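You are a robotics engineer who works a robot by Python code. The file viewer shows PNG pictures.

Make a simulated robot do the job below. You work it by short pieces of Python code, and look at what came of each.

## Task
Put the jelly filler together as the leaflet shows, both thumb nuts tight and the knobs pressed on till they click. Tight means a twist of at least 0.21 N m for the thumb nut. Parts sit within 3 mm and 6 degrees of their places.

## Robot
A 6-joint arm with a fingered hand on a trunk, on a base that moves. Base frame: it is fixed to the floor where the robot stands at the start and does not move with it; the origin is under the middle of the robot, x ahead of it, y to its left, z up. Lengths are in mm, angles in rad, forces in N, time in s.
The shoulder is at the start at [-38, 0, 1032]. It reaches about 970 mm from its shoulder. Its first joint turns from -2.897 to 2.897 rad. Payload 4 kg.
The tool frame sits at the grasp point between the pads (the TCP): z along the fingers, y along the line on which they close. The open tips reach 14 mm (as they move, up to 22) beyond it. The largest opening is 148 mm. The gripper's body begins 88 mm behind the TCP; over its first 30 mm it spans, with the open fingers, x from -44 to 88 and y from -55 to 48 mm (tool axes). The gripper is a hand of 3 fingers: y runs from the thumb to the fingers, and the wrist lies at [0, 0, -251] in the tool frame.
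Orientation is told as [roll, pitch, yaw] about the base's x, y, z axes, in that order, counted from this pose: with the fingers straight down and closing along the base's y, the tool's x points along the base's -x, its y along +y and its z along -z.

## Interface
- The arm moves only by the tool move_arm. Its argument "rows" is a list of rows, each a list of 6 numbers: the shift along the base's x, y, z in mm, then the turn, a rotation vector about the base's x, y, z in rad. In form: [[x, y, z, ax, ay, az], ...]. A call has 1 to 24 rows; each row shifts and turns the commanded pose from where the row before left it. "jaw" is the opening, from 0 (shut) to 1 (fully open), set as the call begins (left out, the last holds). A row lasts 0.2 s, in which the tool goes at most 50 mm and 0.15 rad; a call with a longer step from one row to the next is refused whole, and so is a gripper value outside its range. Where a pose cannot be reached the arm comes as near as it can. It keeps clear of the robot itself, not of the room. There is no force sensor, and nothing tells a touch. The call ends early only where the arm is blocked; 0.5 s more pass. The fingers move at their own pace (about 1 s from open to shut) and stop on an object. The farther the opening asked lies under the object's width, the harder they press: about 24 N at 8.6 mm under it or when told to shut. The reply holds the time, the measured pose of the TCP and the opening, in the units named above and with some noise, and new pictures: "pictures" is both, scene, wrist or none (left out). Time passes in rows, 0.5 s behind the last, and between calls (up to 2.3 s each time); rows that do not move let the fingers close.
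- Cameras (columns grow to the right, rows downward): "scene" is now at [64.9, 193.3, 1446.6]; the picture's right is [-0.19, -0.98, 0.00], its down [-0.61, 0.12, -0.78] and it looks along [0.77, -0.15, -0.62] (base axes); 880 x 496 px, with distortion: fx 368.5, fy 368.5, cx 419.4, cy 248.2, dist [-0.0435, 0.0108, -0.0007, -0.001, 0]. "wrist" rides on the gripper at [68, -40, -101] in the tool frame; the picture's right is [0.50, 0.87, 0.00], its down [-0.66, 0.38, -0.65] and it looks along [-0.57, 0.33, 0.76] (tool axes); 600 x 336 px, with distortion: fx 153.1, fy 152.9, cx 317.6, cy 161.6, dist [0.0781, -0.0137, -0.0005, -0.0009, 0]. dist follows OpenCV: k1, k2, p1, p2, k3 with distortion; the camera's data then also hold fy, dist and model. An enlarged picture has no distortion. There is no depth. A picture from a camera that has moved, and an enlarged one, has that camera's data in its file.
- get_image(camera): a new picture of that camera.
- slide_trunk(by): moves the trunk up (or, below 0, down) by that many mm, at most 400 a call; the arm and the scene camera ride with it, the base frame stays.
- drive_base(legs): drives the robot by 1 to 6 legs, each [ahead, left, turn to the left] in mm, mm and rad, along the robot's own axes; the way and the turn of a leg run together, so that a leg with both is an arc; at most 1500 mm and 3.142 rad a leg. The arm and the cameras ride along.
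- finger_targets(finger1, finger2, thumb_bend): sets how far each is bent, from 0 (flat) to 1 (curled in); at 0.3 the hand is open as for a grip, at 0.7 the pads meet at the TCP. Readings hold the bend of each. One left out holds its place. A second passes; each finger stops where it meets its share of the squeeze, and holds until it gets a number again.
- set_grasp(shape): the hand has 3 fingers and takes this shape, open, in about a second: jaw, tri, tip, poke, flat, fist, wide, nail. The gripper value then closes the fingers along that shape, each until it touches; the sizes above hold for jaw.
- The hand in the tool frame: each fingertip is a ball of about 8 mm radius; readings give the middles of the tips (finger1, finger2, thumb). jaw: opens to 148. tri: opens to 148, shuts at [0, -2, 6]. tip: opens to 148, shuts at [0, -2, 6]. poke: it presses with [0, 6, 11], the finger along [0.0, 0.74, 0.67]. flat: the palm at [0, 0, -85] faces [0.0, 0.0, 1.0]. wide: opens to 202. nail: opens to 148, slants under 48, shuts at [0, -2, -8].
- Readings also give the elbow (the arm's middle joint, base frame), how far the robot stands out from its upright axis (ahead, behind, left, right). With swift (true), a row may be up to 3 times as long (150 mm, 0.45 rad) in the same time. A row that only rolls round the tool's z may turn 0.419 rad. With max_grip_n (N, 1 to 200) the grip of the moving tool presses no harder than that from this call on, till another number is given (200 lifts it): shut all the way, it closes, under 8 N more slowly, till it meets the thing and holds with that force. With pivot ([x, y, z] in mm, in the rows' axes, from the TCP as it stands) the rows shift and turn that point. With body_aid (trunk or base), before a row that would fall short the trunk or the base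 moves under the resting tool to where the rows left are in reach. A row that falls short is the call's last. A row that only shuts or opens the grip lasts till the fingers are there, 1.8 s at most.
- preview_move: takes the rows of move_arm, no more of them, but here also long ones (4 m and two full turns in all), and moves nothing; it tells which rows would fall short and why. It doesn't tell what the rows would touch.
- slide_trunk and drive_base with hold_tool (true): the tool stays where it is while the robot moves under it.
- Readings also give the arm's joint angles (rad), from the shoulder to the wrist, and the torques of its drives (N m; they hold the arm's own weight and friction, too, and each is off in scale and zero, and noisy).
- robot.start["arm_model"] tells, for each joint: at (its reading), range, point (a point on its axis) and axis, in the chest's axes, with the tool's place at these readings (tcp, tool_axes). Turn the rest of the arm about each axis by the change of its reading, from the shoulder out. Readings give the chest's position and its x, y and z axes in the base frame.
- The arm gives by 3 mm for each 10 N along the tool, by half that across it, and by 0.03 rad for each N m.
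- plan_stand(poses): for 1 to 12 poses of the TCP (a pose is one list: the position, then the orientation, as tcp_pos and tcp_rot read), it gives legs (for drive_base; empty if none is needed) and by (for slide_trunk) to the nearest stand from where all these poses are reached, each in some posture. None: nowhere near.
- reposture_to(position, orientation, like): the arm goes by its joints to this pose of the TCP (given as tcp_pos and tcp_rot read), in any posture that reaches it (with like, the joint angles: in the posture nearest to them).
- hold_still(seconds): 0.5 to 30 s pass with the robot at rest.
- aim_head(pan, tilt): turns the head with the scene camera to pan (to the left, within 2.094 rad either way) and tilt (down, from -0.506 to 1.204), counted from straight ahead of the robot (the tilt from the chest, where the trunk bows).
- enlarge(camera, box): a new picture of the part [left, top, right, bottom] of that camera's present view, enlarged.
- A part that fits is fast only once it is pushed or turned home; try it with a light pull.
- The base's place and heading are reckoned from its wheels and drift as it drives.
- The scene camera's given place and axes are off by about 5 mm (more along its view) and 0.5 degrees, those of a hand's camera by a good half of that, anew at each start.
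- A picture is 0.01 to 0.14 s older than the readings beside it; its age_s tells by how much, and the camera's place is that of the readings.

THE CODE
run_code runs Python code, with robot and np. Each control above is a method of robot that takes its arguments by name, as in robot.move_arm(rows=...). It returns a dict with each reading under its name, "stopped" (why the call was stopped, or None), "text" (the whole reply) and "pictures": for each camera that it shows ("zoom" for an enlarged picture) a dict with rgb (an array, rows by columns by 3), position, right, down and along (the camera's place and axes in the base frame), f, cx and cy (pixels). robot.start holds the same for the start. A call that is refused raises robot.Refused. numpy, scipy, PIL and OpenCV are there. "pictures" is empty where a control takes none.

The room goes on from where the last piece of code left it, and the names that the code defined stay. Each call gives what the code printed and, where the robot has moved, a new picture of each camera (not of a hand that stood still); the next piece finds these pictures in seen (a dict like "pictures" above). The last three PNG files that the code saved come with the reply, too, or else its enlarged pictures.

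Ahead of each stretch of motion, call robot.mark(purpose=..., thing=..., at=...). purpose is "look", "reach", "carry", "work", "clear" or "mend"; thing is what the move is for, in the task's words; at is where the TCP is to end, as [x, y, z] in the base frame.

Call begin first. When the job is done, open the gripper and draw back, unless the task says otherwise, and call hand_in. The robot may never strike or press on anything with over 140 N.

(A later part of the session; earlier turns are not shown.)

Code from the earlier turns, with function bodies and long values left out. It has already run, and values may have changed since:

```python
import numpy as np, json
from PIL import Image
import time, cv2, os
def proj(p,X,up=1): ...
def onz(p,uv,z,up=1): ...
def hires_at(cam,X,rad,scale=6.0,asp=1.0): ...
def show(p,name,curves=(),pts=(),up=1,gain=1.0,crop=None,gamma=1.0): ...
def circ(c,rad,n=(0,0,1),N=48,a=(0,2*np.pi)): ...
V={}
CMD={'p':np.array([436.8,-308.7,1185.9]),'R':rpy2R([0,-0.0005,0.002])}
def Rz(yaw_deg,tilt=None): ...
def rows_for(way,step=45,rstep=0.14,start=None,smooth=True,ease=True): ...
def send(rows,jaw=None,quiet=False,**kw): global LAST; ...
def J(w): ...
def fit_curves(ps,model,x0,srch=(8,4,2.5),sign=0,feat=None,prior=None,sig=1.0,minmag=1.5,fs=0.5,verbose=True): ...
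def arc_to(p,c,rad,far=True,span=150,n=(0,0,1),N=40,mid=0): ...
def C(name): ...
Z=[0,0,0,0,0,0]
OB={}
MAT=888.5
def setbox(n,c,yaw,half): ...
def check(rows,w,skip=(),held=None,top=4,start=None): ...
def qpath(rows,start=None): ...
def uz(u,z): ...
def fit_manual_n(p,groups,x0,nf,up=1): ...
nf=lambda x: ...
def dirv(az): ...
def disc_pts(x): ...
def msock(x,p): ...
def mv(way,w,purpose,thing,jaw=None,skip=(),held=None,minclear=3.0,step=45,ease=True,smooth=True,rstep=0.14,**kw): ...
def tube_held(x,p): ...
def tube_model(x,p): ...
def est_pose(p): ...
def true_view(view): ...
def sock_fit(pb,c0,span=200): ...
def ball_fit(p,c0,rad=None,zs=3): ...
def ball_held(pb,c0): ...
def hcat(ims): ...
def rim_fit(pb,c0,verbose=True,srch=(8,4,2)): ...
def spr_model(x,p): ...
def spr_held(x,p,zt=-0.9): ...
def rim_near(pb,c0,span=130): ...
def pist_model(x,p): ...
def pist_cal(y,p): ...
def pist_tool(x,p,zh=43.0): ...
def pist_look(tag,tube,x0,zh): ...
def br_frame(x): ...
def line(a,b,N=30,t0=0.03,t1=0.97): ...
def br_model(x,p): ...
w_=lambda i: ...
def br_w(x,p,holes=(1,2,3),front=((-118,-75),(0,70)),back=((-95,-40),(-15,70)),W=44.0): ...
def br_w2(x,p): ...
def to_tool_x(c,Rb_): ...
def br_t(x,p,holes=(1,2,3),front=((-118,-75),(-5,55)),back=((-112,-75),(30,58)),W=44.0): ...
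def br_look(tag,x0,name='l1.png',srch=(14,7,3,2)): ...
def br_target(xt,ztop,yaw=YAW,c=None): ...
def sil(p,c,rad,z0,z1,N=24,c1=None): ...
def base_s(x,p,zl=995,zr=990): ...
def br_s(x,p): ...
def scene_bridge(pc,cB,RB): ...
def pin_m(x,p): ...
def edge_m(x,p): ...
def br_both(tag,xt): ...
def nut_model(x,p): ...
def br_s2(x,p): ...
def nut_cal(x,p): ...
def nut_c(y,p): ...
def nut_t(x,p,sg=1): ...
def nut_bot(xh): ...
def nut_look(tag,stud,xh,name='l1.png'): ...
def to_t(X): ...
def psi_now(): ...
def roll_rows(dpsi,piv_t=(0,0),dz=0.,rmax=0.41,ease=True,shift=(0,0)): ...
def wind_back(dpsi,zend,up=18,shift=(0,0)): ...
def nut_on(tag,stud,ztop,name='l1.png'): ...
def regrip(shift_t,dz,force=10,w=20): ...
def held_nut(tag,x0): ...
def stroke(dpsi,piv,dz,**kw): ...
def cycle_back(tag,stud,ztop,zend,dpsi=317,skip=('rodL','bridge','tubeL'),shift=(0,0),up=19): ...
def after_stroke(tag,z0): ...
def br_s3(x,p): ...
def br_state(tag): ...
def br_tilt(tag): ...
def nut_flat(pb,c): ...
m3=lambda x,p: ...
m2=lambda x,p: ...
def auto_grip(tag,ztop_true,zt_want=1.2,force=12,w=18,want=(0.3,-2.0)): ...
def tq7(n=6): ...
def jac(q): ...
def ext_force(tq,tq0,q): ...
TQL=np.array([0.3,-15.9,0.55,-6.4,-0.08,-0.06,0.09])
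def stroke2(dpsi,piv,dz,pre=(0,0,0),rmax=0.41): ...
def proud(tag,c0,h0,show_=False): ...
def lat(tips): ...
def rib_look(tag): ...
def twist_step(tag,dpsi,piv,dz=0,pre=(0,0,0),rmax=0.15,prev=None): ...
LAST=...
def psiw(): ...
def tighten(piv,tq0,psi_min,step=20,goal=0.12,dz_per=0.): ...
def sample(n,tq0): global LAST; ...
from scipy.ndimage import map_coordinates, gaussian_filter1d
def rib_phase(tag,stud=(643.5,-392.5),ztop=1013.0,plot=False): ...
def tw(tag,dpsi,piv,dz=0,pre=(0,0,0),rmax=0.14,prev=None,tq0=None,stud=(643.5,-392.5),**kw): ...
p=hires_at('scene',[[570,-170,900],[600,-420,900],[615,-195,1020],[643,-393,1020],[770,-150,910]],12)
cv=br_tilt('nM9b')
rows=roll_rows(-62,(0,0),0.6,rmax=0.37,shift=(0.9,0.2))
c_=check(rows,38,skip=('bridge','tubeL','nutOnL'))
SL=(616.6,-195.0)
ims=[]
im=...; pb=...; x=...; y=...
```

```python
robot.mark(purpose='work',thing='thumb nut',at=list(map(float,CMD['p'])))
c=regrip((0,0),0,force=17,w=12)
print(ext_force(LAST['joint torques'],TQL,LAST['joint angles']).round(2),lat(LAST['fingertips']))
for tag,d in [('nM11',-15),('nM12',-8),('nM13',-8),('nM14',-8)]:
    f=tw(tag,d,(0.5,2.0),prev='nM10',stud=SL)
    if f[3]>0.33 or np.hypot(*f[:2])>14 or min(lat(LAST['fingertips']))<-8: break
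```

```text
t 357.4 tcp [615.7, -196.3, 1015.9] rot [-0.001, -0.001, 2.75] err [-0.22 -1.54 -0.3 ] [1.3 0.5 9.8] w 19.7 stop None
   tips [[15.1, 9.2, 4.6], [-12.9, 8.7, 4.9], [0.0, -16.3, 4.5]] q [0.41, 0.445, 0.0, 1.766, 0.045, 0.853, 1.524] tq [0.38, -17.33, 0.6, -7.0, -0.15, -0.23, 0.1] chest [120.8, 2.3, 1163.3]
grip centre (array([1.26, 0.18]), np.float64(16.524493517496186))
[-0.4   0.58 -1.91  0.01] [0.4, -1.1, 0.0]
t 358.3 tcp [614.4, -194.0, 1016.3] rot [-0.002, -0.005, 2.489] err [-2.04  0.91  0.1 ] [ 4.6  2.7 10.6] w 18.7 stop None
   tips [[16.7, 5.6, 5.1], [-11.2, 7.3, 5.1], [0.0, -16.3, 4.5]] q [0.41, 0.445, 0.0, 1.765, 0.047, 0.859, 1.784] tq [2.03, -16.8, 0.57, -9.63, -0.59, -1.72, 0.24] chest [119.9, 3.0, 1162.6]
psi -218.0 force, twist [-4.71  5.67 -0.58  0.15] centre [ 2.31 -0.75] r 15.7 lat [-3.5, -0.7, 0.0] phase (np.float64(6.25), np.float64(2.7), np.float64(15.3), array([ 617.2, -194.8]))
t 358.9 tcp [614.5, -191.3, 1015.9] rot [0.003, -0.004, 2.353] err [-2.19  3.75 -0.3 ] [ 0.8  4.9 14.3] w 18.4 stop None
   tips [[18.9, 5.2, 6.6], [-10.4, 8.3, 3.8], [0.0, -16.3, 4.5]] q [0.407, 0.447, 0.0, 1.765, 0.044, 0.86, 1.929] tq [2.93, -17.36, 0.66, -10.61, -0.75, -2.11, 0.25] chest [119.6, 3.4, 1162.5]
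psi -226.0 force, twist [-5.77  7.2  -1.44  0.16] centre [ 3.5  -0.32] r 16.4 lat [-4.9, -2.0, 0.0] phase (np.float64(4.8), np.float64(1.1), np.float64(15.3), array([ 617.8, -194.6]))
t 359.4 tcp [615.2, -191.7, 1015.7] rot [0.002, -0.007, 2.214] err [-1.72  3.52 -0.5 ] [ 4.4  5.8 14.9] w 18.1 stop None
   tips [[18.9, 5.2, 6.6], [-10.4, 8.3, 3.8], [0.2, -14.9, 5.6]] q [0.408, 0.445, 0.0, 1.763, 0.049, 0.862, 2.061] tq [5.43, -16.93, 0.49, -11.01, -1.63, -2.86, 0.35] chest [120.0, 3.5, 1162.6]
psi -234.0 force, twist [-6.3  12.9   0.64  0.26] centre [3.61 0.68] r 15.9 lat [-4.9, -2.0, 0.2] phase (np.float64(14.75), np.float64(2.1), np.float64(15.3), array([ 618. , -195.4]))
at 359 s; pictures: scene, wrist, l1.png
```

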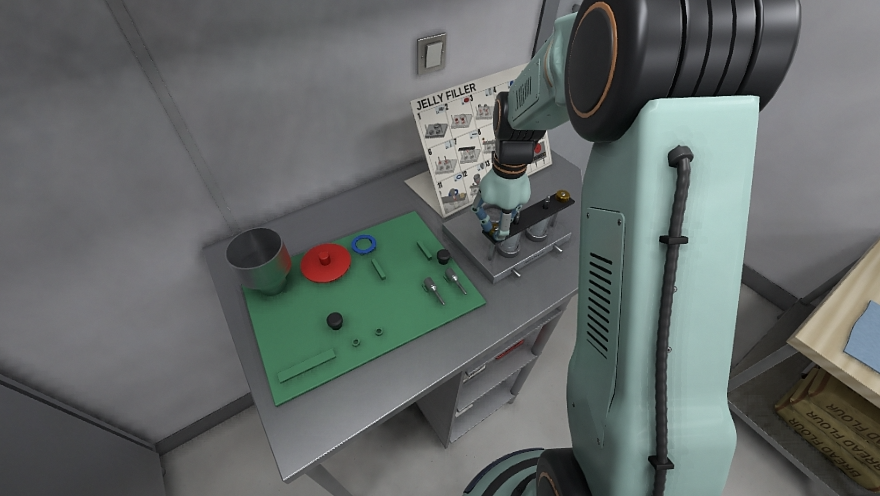

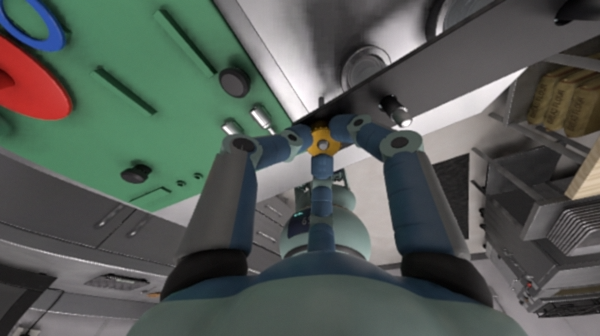

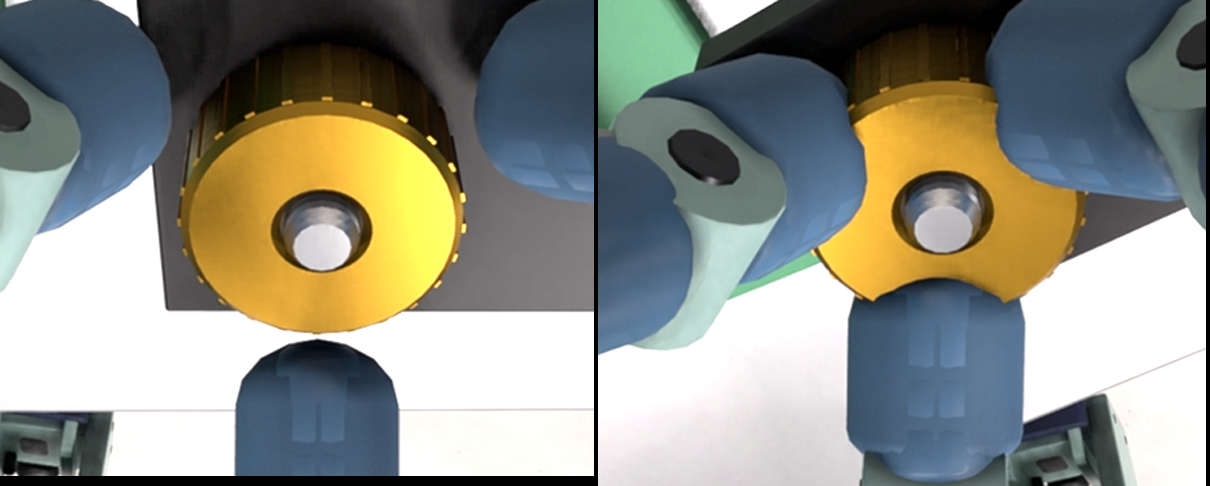

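```python
for tag,d in [('nM14',-8),('nM15',-8),('nM16',-8)]:
    f=tw(tag,d,(1.0,0.0),prev='nM13',stud=(617.5,-195))
    if f[3]>0.4 or np.hypot(*f[:2])>18 or min(lat(LAST['fingertips']))<-9: break
```

```text
t 360.2 tcp [616.0, -191.2, 1016.0] rot [0.0, -0.012, 2.07] err [-1.04  3.94 -0.2 ] [10.6  5.7 10.5] w 18.2 stop None
   tips [[17.6, 3.6, 6.2], [-11.1, 9.7, 5.6], [0.2, -14.9, 5.6]] q [0.412, 0.449, 0.0, 1.756, 0.054, 0.869, 2.196] tq [5.07, -16.45, 0.57, -8.32, -1.54, -1.1, 0.23] chest [120.1, 2.3, 1163.3]
psi -242.0 force, twist [-0.26  9.19 -0.63  0.14] centre [2.01 0.83] r 15.8 lat [-5.7, -2.9, 0.2] phase (np.float64(14.66), np.float64(6.5), np.float64(15.3), array([ 616.8, -194.8]))
t 360.9 tcp [616.3, -191.4, 1015.8] rot [0.002, -0.011, 1.938] err [-0.87  3.69 -0.4 ] [ 9.6  5.7 18.1] w 18.1 stop None
   tips [[17.5, 2.4, 6.2], [-10.8, 11.7, 5.1], [0.2, -14.9, 5.6]] q [0.412, 0.45, 0.0, 1.752, 0.056, 0.869, 2.332] tq [4.5, -16.72, 0.52, -8.58, -1.44, -1.14, 0.3] chest [119.8, 2.5, 1163.3]
psi -250.0 force, twist [-0.58  8.89 -1.18  0.21] centre [1.42 1.18] r 16.1 lat [-6.7, -4.7, 0.2] phase (np.float64(0.34), np.float64(8.8), np.float64(15.3), array([ 617.2, -194.7]))
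t 361.5 tcp [617.9, -192.3, 1016.9] rot [0.003, -0.013, 1.796] err [0.6  2.75 0.7 ] [12.   5.7 15.8] w 18.0 stop None
   tips [[18.6, -0.2, 5.8], [-10.3, 13.8, 5.3], [-0.1, -14.3, 4.8]] q [0.41, 0.452, 0.0, 1.751, 0.056, 0.869, 2.473] tq [5.01, -16.57, 0.47, -8.64, -1.72, -1.08, 0.27] chest [119.9, 2.6, 1163.3]
psi -258.0 force, twist [ 0.15  9.99 -1.4   0.18] centre [2.   2.36] r 16.8 lat [-9.5, -6.8, -0.1] phase (np.float64(14.88), np.float64(10.2), np.float64(15.3), array([ 617.3, -195. ]))
at 361 s; pictures: scene, wrist, l1.png
```

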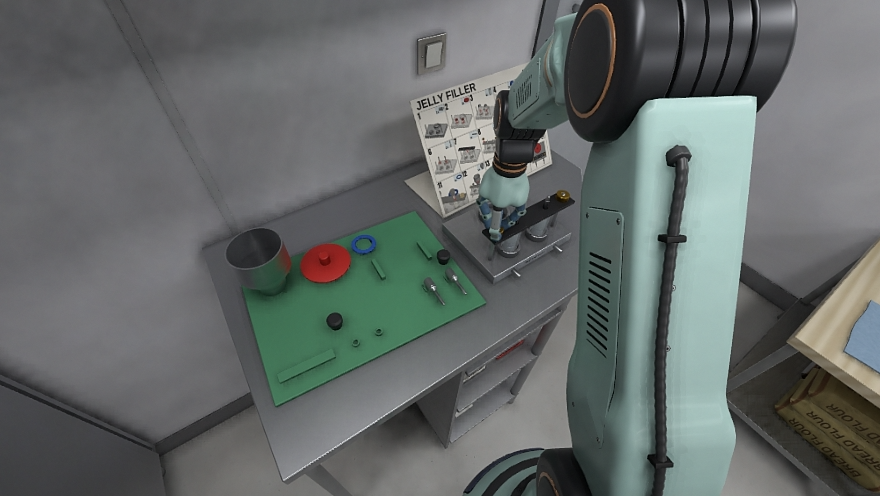

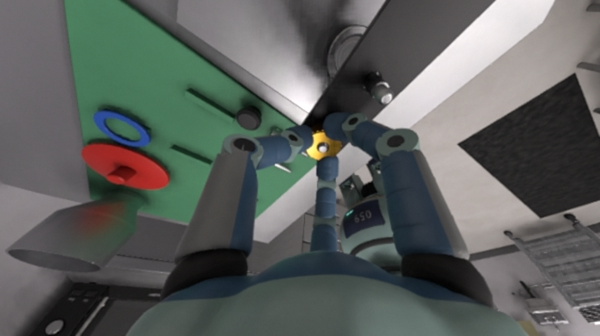

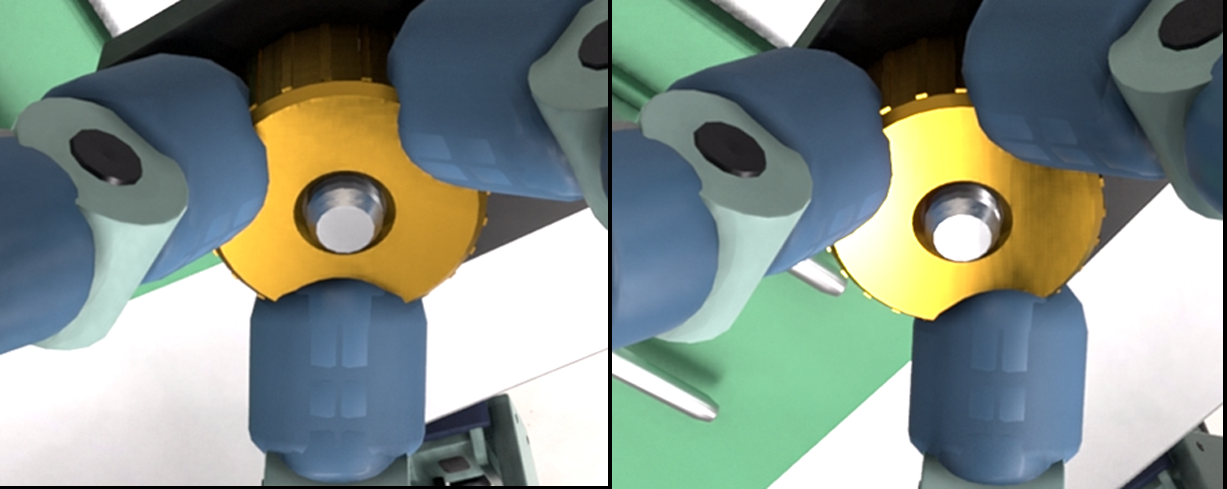

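```python
def proud2(tag,stud,ztop=1012.0):
    pb=true_view(tag); ph=rib_phase(tag,stud); 
    c0=onz(pb,proj(pb,[np.r_[ph[3],1013.0]])[0],ztop) if False else None
    d=np.r_[ph[3],1013.0]-pb['position']; c0=pb['position']+d*(ztop-pb['position'][2])/d[2]
    c=fit_curves(pb,lambda y,p:[(circ([y[0],y[1],ztop],y[2],N=64),{})],[c0[0],c0[1],5.45],srch=(3,2,2),verbose=False,prior=lambda y:[(y[2]-5.47)*10])
    best=None; g=pb['rgb'].astype(float).mean(2); a=np.linspace(0,2*np.pi,48,endpoint=False)
    for h0 in (2.2,2.7,3.2):
        h=fit_curves(pb,lambda y,p:[(circ([c[0],c[1],ztop+y[0]],y[1],N=48),{})],[h0,3.05],srch=(3,2,2),verbose=False,prior=lambda y:[(y[1]-3.05)*10])
        def ring(r):
            uv=proj(pb,np.c_[c[0]+r*np.cos(a),c[1]+r*np.sin(a),np.full(48,ztop+h[0])]); return map_coordinates(g,[uv[:,1],uv[:,0]],order=1)
        s=np.median(abs(ring(h[1]-0.15)-ring(h[1]+0.15)))
        if best is None or s>best[0]: best=(s,h)
    return ph[0],ph[1],best[1].round(2),c[2].round(2)
for k in ['nL21','nL22','nL23','nL24','nL25']+['nL%d'%i for i in range(26,45)]: print(k,*proud2(k,(643.5,-392.8)))
for i in range(0,17): print('nM%d'%i,*proud2('nM%d'%i,(615.2,-195.6) if i<4 else (617,-195)))
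```

```text
nL21 10.6 3.2 [2.54 3.07] 5.52
nL22 14.54 1.1 [2.19 3.1 ] 5.39
nL23 11.95 0.1 [2.03 2.89] 5.45
nL24 9.7 0.7 [3.55 3.02] 5.21
nL25 12.25 2.4 [2.9  2.81] 5.47
nL26 1.85 10.4 [2.49 3.08] 5.47
nL27 1.89 6.3 [2.52 3.08] 5.52
nL28 1.83 9.5 [2.49 3.09] 5.5
nL29 1.79 10.6 [2.41 3.07] 5.47
nL30 1.71 10.0 [2.48 3.07] 5.48
nL31 13.4 5.6 [2.52 3.07] 5.49
nL32 10.64 6.2 [2.56 3.07] 5.49
nL33 10.55 5.1 [2.56 3.05] 5.47
nL34 10.44 7.2 [2.56 3.07] 5.49
nL35 10.74 10.0 [2.49 3.09] 5.51
nL36 10.26 6.6 [2.57 3.07] 5.48
nL37 9.29 3.9 [2.55 3.06] 5.47
nL38 11.31 4.3 [2.59 3.06] 5.5
nL39 11.44 4.4 [2.58 3.05] 5.48
nL40 10.8 6.4 [2.56 3.06] 5.48
nL41 10.7 8.5 [2.56 3.06] 5.47
nL42 10.28 8.8 [2.57 3.08] 5.5
nL43 10.5 6.5 [2.56 3.06] 5.46
nL44 11.05 3.3 [2.56 3.06] 5.47
nM0 1.27 5.5 [2.61 3.06] 5.45
nM1 1.25 5.1 [2.6  3.06] 5.48
nM2 1.28 7.3 [2.83 3.06] 5.46
nM3 14.34 8.0 [2.82 3.06] 5.48
nM4 8.53 8.0 [2.83 3.04] 5.43
nM5 13.59 8.9 [2.85 3.05] 5.44
nM6 7.1 9.0 [2.87 3.04] 5.44
nM7 5.88 10.3 [2.86 3.05] 5.42
nM8 5.16 8.3 [2.88 3.07] 5.43
nM9 5.95 5.5 [2.91 3.04] 5.44
nM10 6.17 6.2 [2.82 3.05] 5.46
nM11 6.13 2.7 [2.88 3.04] 5.46
nM12 4.71 1.1 [2.83 3.03] 5.44
nM13 14.75 2.0 [2.85 3.04] 5.45
nM14 14.66 6.5 [2.84 3.04] 5.45
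nM15 0.31 8.8 [2.85 3.05] 5.46
nM16 14.88 10.2 [2.85 3.06] 5.45
at 361 s; pictures: none, as the robot has not moved
```

```python
rows=roll_rows(10,(0,0),0.0,rmax=0.2)
c_=check(rows,36,skip=('bridge','tubeL','nutOnL')); assert c_>2
robot.mark(purpose='work',thing='thumb nut',at=list(map(float,CMD['p']+np.sum(np.array(rows)[:,:3],0))))
r=send([Z]+rows,jaw=J(36),pictures='none')
x=nut_on('nM17',np.array([616.2,-195]),1012.0); print(proud2('nM17',(617,-195)),rib_phase('nM17',(617,-195)))
```

```text
clear: [(-0.7, 'prodL', 'f1', 0), (12.3, 'rodL', 'f2', 0), (71.9, 'sockL', 'f1', 0), (79.3, 'prodR', 'f1', 0)]
Traceback (most recent call last):
  File "code236", line 3, in <module>
    c_=check(rows,36,skip=('bridge','tubeL','nutOnL')); assert c_>2
                                                               ^^^^
AssertionError
at 361 s; pictures: none, as the robot has not moved
```

```python
rows=wind_back(55,1015.8,up=23,shift=(-0.7,0.1))
print(np.round(rows,2))
c_=check(rows,36,skip=('bridge','tubeL','nutOnL')); assert c_>1.5
robot.mark(purpose='work',thing='thumb nut',at=list(map(float,CMD['p']+np.sum(np.array(rows)[:,:3],0))))
r=send([Z]+rows,jaw=J(36),pictures='none')
x=nut_on('nM17',np.array([616.2,-195]),1012.0); print(proud2('nM17',(617,-195)),rib_phase('nM17',(617,-195)))
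```

```text
[[  0.     0.    12.65   0.     0.     0.  ]
 [ -0.1    0.01  10.35   0.     0.     0.14]
 [ -0.25   0.04   0.     0.     0.     0.34]
 [ -0.25   0.04   0.     0.     0.     0.34]
 [ -0.1    0.01 -11.5    0.     0.     0.14]
 [  0.     0.   -11.9    0.     0.     0.  ]]
clear: [(6.6, 'prodL', 'f1', 2), (12.3, 'rodL', 'f2', 5), (71.9, 'sockL', 'f1', 5), (85.0, 'prodR', 'f1', 0)]
t 363.9 tcp [618.3, -196.5, 1015.0] rot [-0.004, 0.0, 2.749] err [ 1.7  -1.55 -0.8 ] [ 3.7 -1.5  8.8] w 36.7 stop None
   tips [[22.2, 14.6, 5.6], [-22.8, 13.3, 6.3], [0.0, -26.2, 5.7]] q [0.412, 0.45, 0.0, 1.756, 0.049, 0.859, 1.52] tq [0.43, -16.42, 0.71, -6.14, 0.03, -0.09, 0.07] chest [121.5, 2.1, 1163.5]
  fit [ 615.83 -194.93 1011.36] n 140 / 168 med 0.25 inl 0.81
nut top [ 615.83 -194.93 1011.36] T [ 617.7  -195.77 1015.61] in tool [-2.04 -0.05  4.25]
(np.float64(14.76), np.float64(6.0), array([2.6 , 3.05]), np.float64(5.46)) (np.float64(14.76), np.float64(6.0), np.float64(15.3), array([ 616.9, -194.8]))
at 364 s; pictures: scene, wrist, l1.png
```

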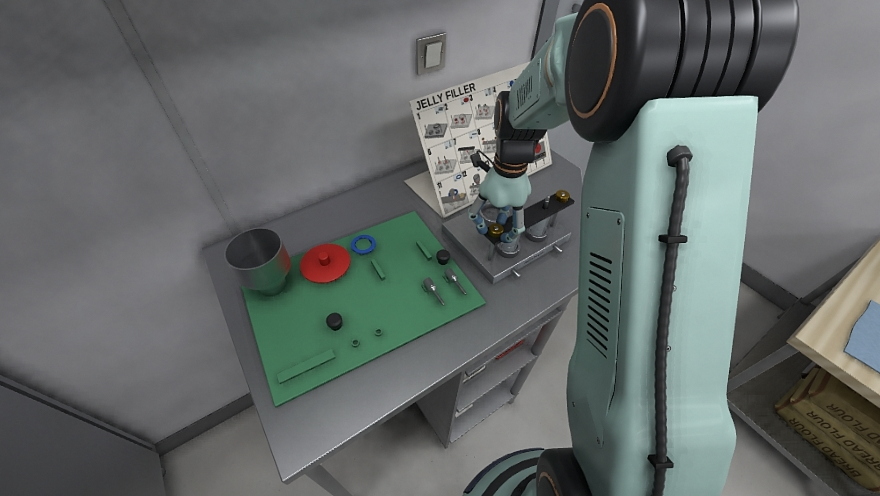

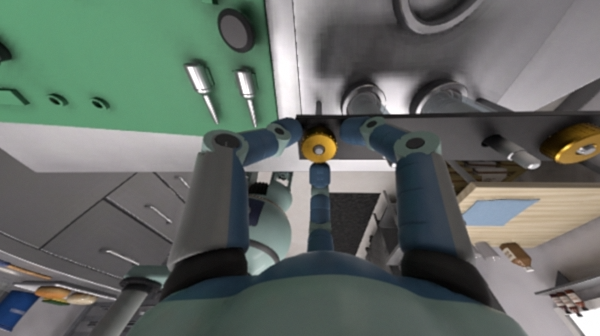

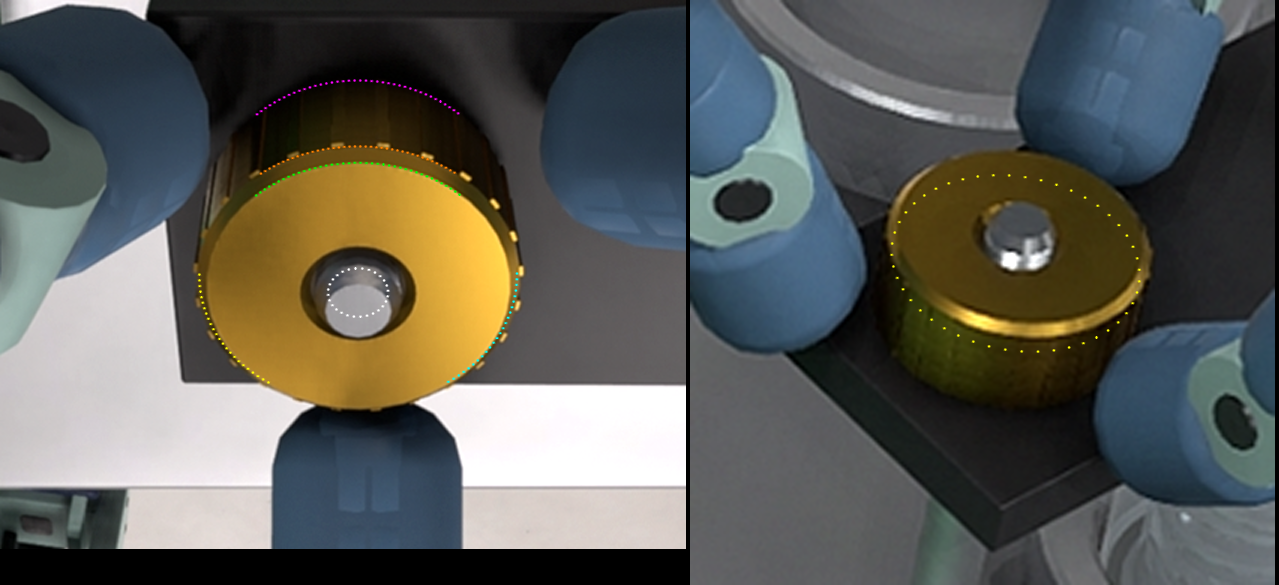

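```python
robot.mark(purpose='work',thing='thumb nut',at=list(map(float,CMD['p'])))
c=regrip((0,0),0,force=12,w=15)
print(ext_force(LAST['joint torques'],TQL,LAST['joint angles']).round(2),lat(LAST['fingertips']))
for tag,d in [('nM18',-15),('nM19',-8),('nM20',-8)]:
    f=tw(tag,d,(0.5,1.5),prev='nM17',stud=(617,-195))
    if f[3]>0.36 or np.hypot(*f[:2])>15 or min(lat(LAST['fingertips']))<-8: break
```

```text
t 364.8 tcp [618.1, -196.8, 1014.8] rot [-0.004, 0.0, 2.747] err [ 1.5  -1.85 -1.  ] [ 3.7 -1.6  6.8] w 21.0 stop None
   tips [[13.8, 8.2, 5.1], [-15.4, 8.6, 5.5], [-0.4, -18.7, 6.0]] q [0.412, 0.45, 0.0, 1.756, 0.049, 0.857, 1.522] tq [0.19, -15.87, 0.43, -6.81, 0.06, -0.07, 0.06] chest [121.4, 1.9, 1163.5]
grip centre (array([-0.93, -1.22]), np.float64(17.486770206204557))
[-0.42 -0.64 -0.56 -0.03] [0.2, 0.3, -0.4]
t 365.7 tcp [616.4, -194.6, 1016.7] rot [-0.001, -0.001, 2.49] err [-0.61  0.43  0.9 ] [ 1.4  0.2 11.6] w 20.9 stop None
   tips [[18.1, 6.0, 6.1], [-12.2, 11.3, 4.8], [0.5, -17.9, 5.7]] q [0.412, 0.449, 0.0, 1.761, 0.047, 0.853, 1.782] tq [0.01, -16.88, 0.44, -7.59, 0.26, -0.57, 0.27] chest [121.2, 2.1, 1163.5]
psi -218.0 force, twist [-2.31 -0.19 -1.12  0.18] centre [ 1.41 -0.14] r 17.8 lat [-3.9, -3.7, 0.5] phase (np.float64(14.91), np.float64(2.4), np.float64(15.3), array([ 617.3, -194.8]))
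t 366.4 tcp [618.6, -199.2, 1015.5] rot [-0.002, 0.001, 2.352] err [ 1.39 -4.08 -0.3 ] [ 0.7 -2.1 13.3] w 21.6 stop None
   tips [[10.5, 6.4, 4.1], [-14.1, 10.2, 6.2], [0.4, -17.1, 5.0]] q [0.414, 0.45, 0.0, 1.754, 0.045, 0.855, 1.922] tq [-3.69, -14.87, 0.65, -2.31, 1.68, 1.74, 0.02] chest [121.4, 1.2, 1163.2]
psi -226.0 force, twist [  2.7  -11.44   1.96  -0.06] centre [-3.33 -1.58] r 16.0 lat [0.3, -1.8, 0.4] phase (np.float64(14.8), np.float64(2.7), np.float64(15.3), array([ 617. , -194.2]))
t 367.3 tcp [618.4, -199.0, 1016.2] rot [-0.001, 0.004, 2.214] err [ 1.   -3.76  0.4 ] [-2.6 -3.2 14.9] w 20.7 stop None
   tips [[11.9, 5.6, 4.4], [-13.0, 11.6, 5.5], [0.0, -18.3, 4.8]] q [0.415, 0.449, 0.0, 1.758, 0.045, 0.852, 2.059] tq [-3.41, -15.75, 0.64, -5.24, 1.66, 0.9, 0.32] chest [120.9, 1.3, 1163.2]
psi -234.0 force, twist [-0.11 -9.12 -0.86  0.23] centre [-3.07 -1.86] r 16.7 lat [-1.1, -3.5, 0.0] phase (np.float64(0.34), np.float64(8.1), np.float64(15.3), array([ 617.1, -194.1]))
at 367 s; pictures: scene, wrist, l1.png
```

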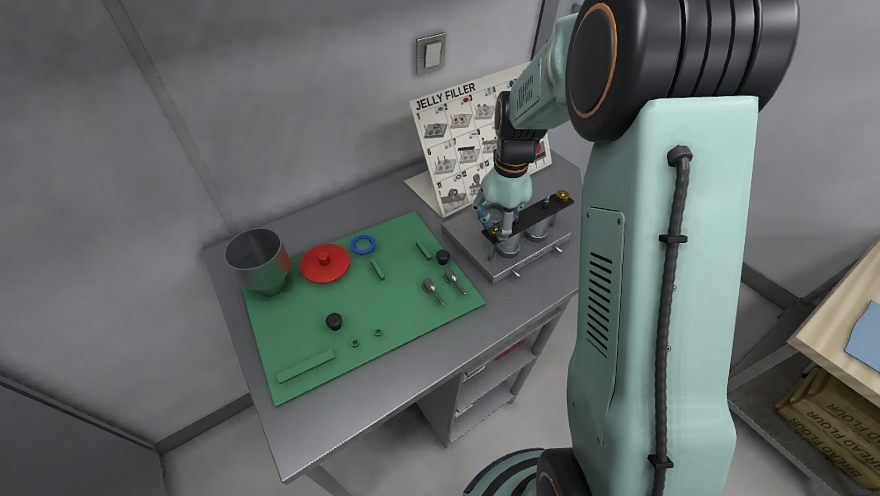

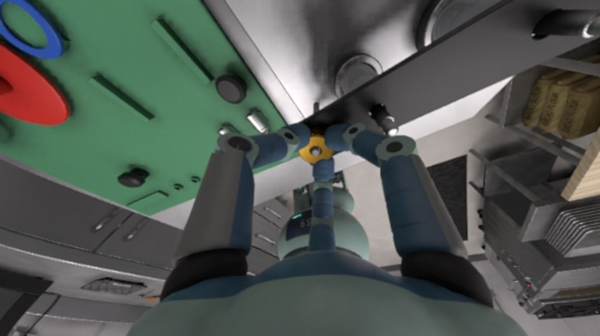

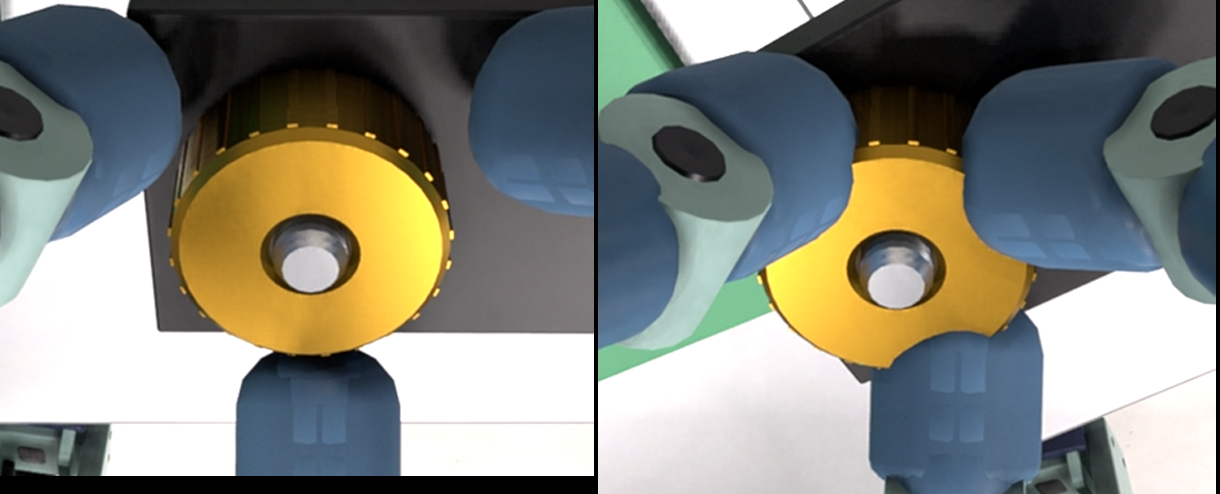

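```python
for tag,d in [('nM21',-8),('nM22',-8),('nM23',-8)]:
    f=tw(tag,d,(0.5,1.5),prev='nM20',stud=(617,-195))
    if f[3]>0.4 or np.hypot(*f[:2])>16 or min(lat(LAST['fingertips']))<-10: break
```

```text
t 367.9 tcp [616.6, -197.2, 1014.8] rot [0.0, 0.004, 2.071] err [-0.97 -1.82 -1.  ] [-3.5 -1.9 11.5] w 20.3 stop None
   tips [[12.6, 5.4, 5.0], [-15.0, 9.6, 5.3], [0.0, -17.3, 4.9]] q [0.414, 0.449, 0.0, 1.759, 0.042, 0.852, 2.203] tq [-1.75, -16.08, 0.6, -6.26, 0.79, 0.0, 0.26] chest [120.1, 1.2, 1162.8]
psi -242.0 force, twist [-1.48 -3.78  0.05  0.17] centre [-2.5  -1.06] r 16.4 lat [-1.6, -0.8, 0.0] phase (np.float64(14.89), np.float64(10.2), np.float64(15.2), array([ 617.7, -194.9]))
t 368.4 tcp [617.0, -197.0, 1014.7] rot [-0.005, 0.004, 1.939] err [-0.72 -1.46 -1.1 ] [-2.  -6.1 19.1] w 20.3 stop None
   tips [[12.6, 5.4, 5.0], [-13.0, 12.3, 5.6], [0.0, -17.3, 4.9]] q [0.414, 0.449, 0.0, 1.759, 0.045, 0.852, 2.334] tq [-1.6, -16.35, 0.63, -6.92, 1.19, -0.22, 0.4] chest [120.1, 0.7, 1162.8]
psi -250.0 force, twist [-2.9  -4.67 -0.47  0.32] centre [-2.82 -0.89] r 16.7 lat [-1.6, -4.2, 0.0] phase (np.float64(0.25), np.float64(10.2), np.float64(15.3), array([ 617.4, -194.5]))
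t 369.1 tcp [615.2, -197.8, 1015.6] rot [0.001, 0.004, 1.797] err [-2.64 -2.08 -0.2 ] [-4.1  0.1 16.8] w 21.5 stop None
   tips [[11.2, 10.5, 5.5], [-13.0, 10.9, 4.9], [0.5, -17.6, 4.9]] q [0.414, 0.449, 0.0, 1.761, 0.042, 0.853, 2.478] tq [-1.0, -18.09, 0.58, -9.18, 0.75, -1.15, 0.42] chest [119.9, 1.2, 1162.7]
psi -258.0 force, twist [-5.32 -1.13 -2.83  0.33] centre [-1.09 -0.91] r 16.8 lat [3.5, -2.9, 0.5] phase (np.float64(0.02), np.float64(11.5), np.float64(15.3), array([ 617.3, -195.1]))
at 369 s; pictures: scene, wrist, l1.png
```

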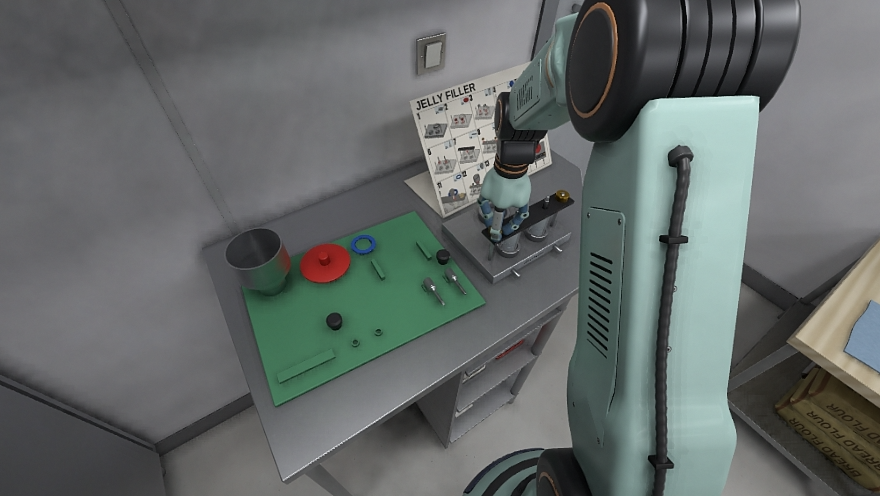

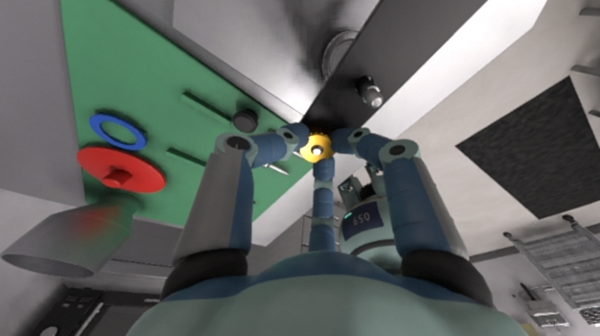

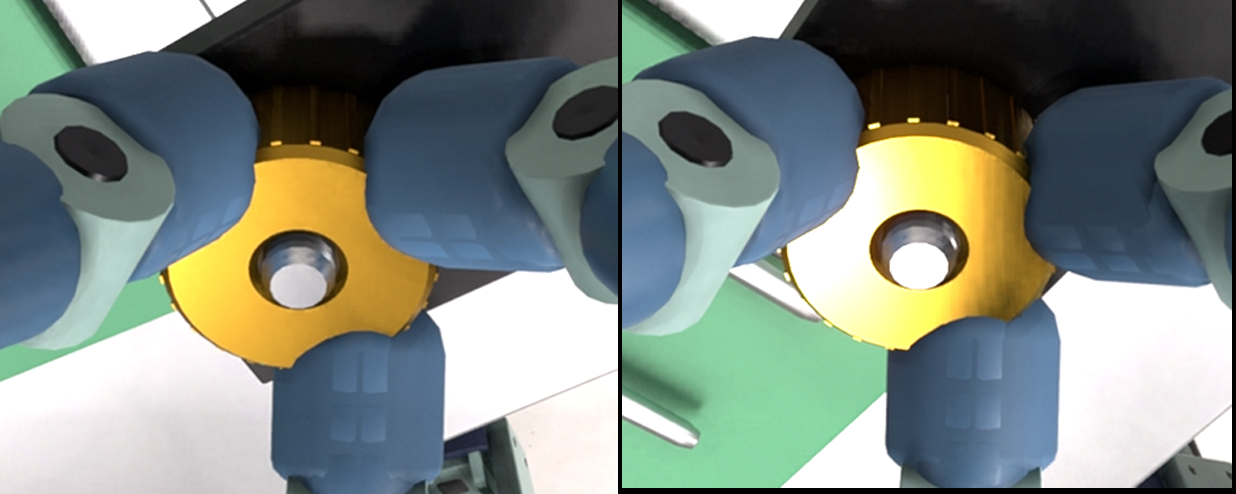

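```python
p=hires_at('scene',[[672.9,-105.5,903]],30); V['kR0']=p
p=hires_at('scene',[[615,171.7,903]],30); V['kL0']=p
a=show(C('kR0'),None,up=4,gain=1.8,gamma=0.7); b=show(C('kL0'),None,up=4,gain=1.8,gamma=0.7)
p=hires_at('wrist',[[672.9,-105.5,903]],30); V['kR0w']=p
c=show(p,None,up=3,gain=1.8,gamma=0.7)
Image.fromarray(hcat([a,b,c])).save('l1.png')
print([k for k in V if 'leaf' in k.lower() or k.startswith('L') or k.startswith('lf')], list(V)[:30])
```

```text
['w_leaf'] ['s1base', 'w1base', 's1mat', 'w1mat', 'w1full', 'w2', 'w2full', 'w3', 'w4', 's4', 'w5', 'w6', 's6', 'w7', 'w8', 'w9', 's9', 'w10', 'w10r', 'w11', 's11', 'w12', 's12', 's12h', 'w13', 's13', 'w14', 's14', 'w15', 'w16']
at 369 s; pictures: none, as the robot has not moved
```

```python
import os; print(os.getcwd())
Image.fromarray(hcat([a,b,c])).save('k1.png')
p=V['w_leaf']; print(p['rgb'].shape)
Image.fromarray(p['rgb']).save('k2.png')
```

```text
/workdir/runs/start0
(784, 1320, 3)
at 369 s; pictures: k2.png
```

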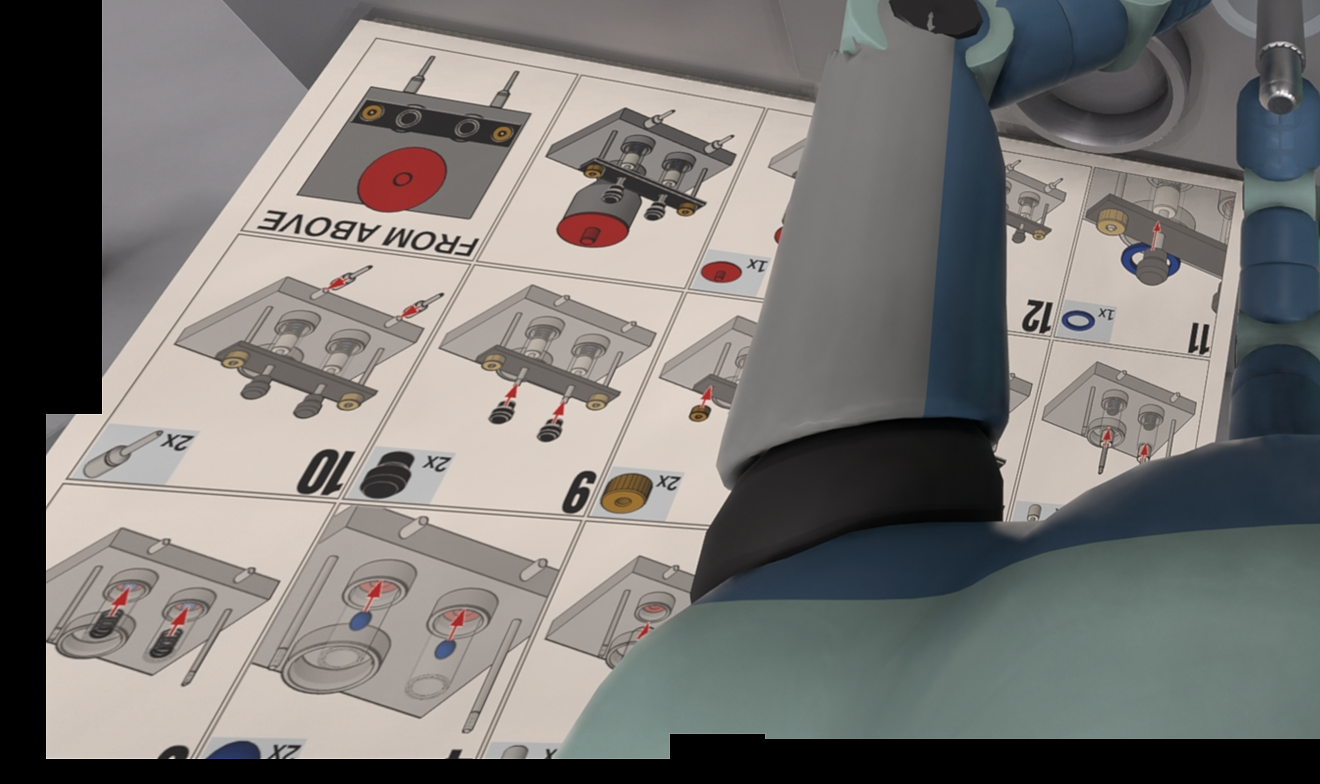

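```python
print(a.shape,b.shape,c.shape)
c2=cv2.resize(c,None,fx=640/c.shape[0],fy=640/c.shape[0]) if 'cv2' in globals() else np.array(Image.fromarray(c).resize((640,640)))
Image.fromarray(hcat([a,b,c2])).save('l1.png')
```

```text
(620, 620, 3) (716, 716, 3) (714, 714, 3)
at 369 s; pictures: l1.png
```

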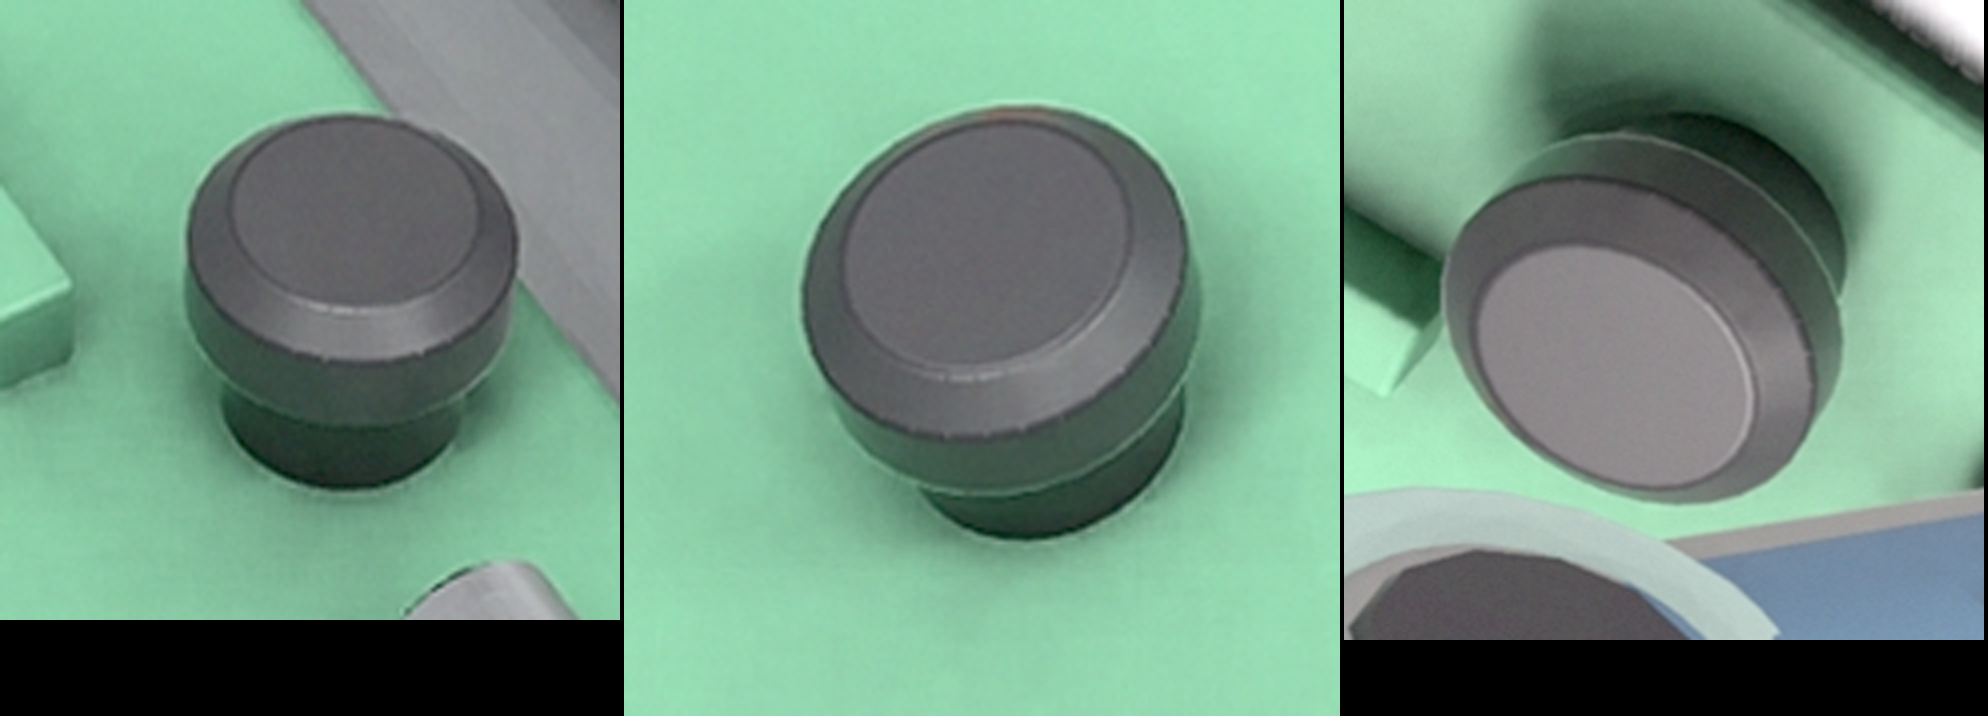

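```python
def knob_m(c,K,p,ax=(0,0,1),foot=True):
    """c: foot centre; K: r_top,h_top,r_head,h_hi,h_lo,r_foot"""
    a=np.array(ax,float); a/=np.linalg.norm(a); c=np.array(c,float)
    out=[(circ(c+a*K[1],K[0],a,40),{'k':0.6}),(arc_to(p,c+a*K[3],K[2],False,250,a),{'closed':False,'k':0.6}),(arc_to(p,c+a*K[4],K[2],False,160,a),{'closed':False,'k':0.6})]
    if foot: out.append((arc_to(p,c,K[5],False,110,a),{'closed':False}))
    return out
def gam(p,g=0.6,gain=1.6):
    q=dict(p); q['rgb']=np.clip(255*(np.clip(p['rgb']*gain/255.,0,1))**g,0,255).astype(np.uint8); return q
ps=gam(C('kR0')); pw=gam(true_view('kR0w')); pl=gam(C('kL0'))
ims=[]
for p,c0 in ((ps,[672.9,-105.5]),(pw,[672.9,-105.5]),(pl,[615,171.7])):
    K0=[11.4,26.5,15.4,23,14,11.5]
    c=fit_curves(p,lambda x,p:knob_m(np.r_[x,MAT],K0,p),c0,srch=(14,8,4))
    x=fit_curves(p,lambda x,p:knob_m(np.r_[x[:2],MAT],x[2:],p),np.r_[c,K0],srch=(6,4,2,2))
    ims.append(show(p,None,[k[0] for k in knob_m(np.r_[x[:2],MAT],x[2:],p)],up=3 if p is not pw else 2))
Image.fromarray(hcat(ims)).save('l1.png')
```

```text
fit [ 674.08 -106.62] n 152 / 160 med 1.16 inl 0.34
  fit [ 674.04 -106.57   11.6    27.59   15.73   24.61   14.54   12.  ] n 141 / 160 med 0.13 inl 0.97
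  fit [ 674.02 -104.91] n 95 / 160 med 0.6 inl 0.65
  fit [ 673.78 -104.25   11.65   27.82   15.88   24.42   14.15   12.16] n 142 / 160 med 0.16 inl 0.94
  fit [614.99 172.37] n 125 / 160 med 0.69 inl 0.7
  fit [615.46 172.28  11.52  27.76  15.73  24.73  14.25  12.04] n 139 / 160 med 0.1 inl 0.98
at 369 s; pictures: l1.png
```

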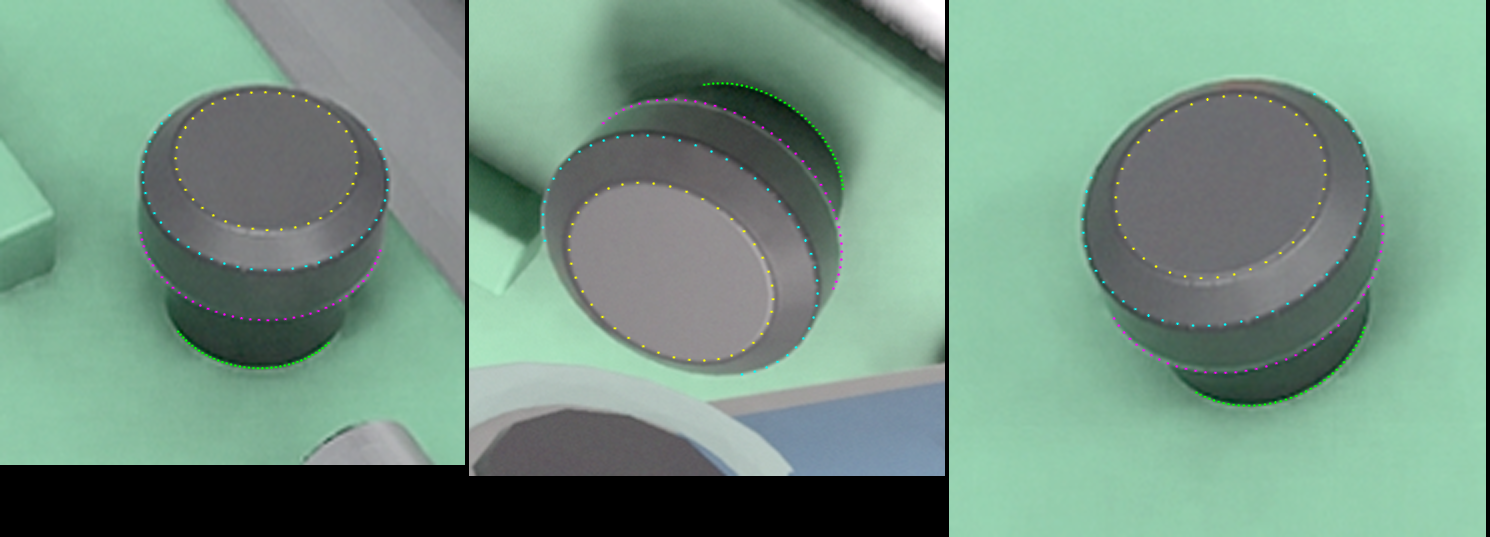

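```python
KN=[11.6,27.7,15.75,24.6,14.3,12.05]
OB['nutOnL']=[(np.array([616.8,-195.0]),15.3,1000,1017)]
p0=CMD['p'].copy()
way=[(p0+[0,1,16],None,16),(np.r_[p0[:2]+[4,12],1050],Rz(-250),25),([662,-122,1030],Rz(-222),40),([673.3,-104,985],Rz(-205),35),([673.3,-104,945],Rz(-200),22)]
rows=rows_for(way,45,rstep=0.145,ease=False)
print(len(rows)); c_=check(rows,42,skip=('bridge',)); check(rows[2:],42)
assert c_>2
robot.mark(purpose='clear',thing='thumb nut',at=[float(p0[0]),float(p0[1]),1050.])
send([Z],jaw=J(42),pictures='none',quiet=True)
robot.mark(purpose='reach',thing='knob',at=[673.3,-104.,945.])
r=send(rows,pictures='none')
def knob_look(tag,c0,name='l1.png'):
    p=hires_at('wrist',[np.r_[c0[:2],MAT+18]],30,asp=1.2); V[tag]=p; pb=gam(true_view(tag))
    x=fit_curves(pb,lambda x,p:knob_m(x,KN,p),np.r_[c0[:2],MAT],srch=(16,8,4,2),prior=lambda x:[(x[2]-MAT)*1.0])
    print('knob foot',x,'T',pb['T'],'in tool',(x-pb['T'])@pb['R'])
    Image.fromarray(show(pb,None,[k[0] for k in knob_m(x,KN,pb)],up=1.5)).save(name); return x,pb['T']
x,T=knob_look('kR1',[673.9,-105.2])
```

```text
10
clear: [(5.0, 'nutOnL', 'f1', 0), (5.8, 'prodL', 'f1', 0), (15.0, 'rodL', 'f1', 1), (16.1, 'tubeL', 'f1', 0)]
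clear: [(-10.4, 'nutOnL', 'f1', 1), (-5.5, 'knobR', 'th', 7), (-3.0, 'bridge', 'f1', 2), (2.2, 'rodL', 'f1', 1)]
t 372.9 tcp [670.9, -106.0, 945.3] rot [-0.004, -0.001, 2.8] err [-2.4 -2.   0.3] [ 4.1 -0.4  7.5] w 41.7 stop None
   tips [[24.9, 13.6, 4.9], [-24.9, 14.8, 5.9], [-0.1, -29.0, 5.9]] q [0.209, 0.614, 0.0, 1.693, 0.033, 0.752, 1.681] tq [0.23, -18.45, 0.74, -5.72, 0.07, -0.09, 0.11] chest [120.4, 1.3, 1162.8]
  fit [ 673.59 -105.12  891.4 ] n 130 / 160 med 0.33 inl 0.93
knob foot [ 673.59 -105.12  891.4 ] T [ 671.89 -105.43  945.14] in tool [ 1.61 -0.6  53.73]
at 373 s; pictures: scene, wrist, l1.png
```

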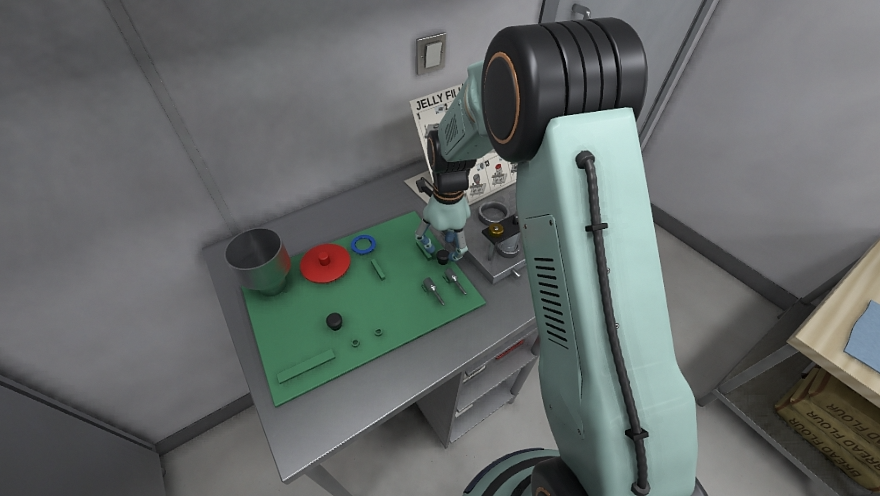

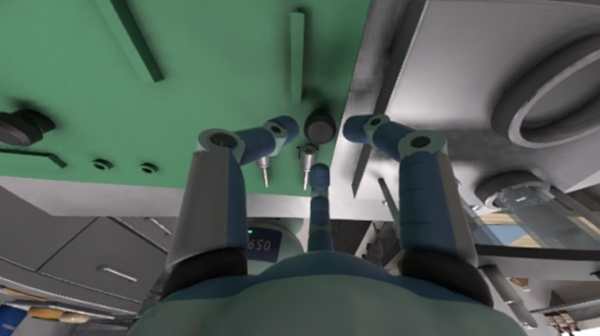

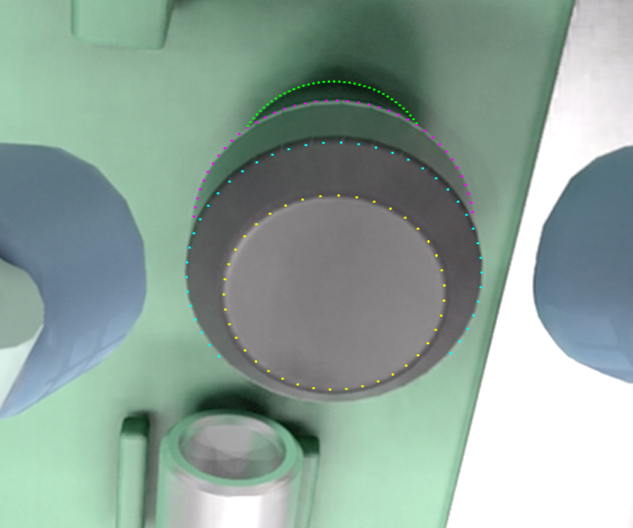

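```python
pb=true_view('kR1'); print('hub end',onz(pb,np.array([232,447])/1.5,899))
p=hires_at('wrist',[[560,-49,899],[630,-49,899],[560,-104,899],[635,-104,899]],18); V['nzW0']=p
Image.fromarray(show(p,None,up=1.5,gain=1.2)).save('l2.png')
```

```text
hub end [637.35 -98.74 899.  ]
at 373 s; pictures: l2.png
```

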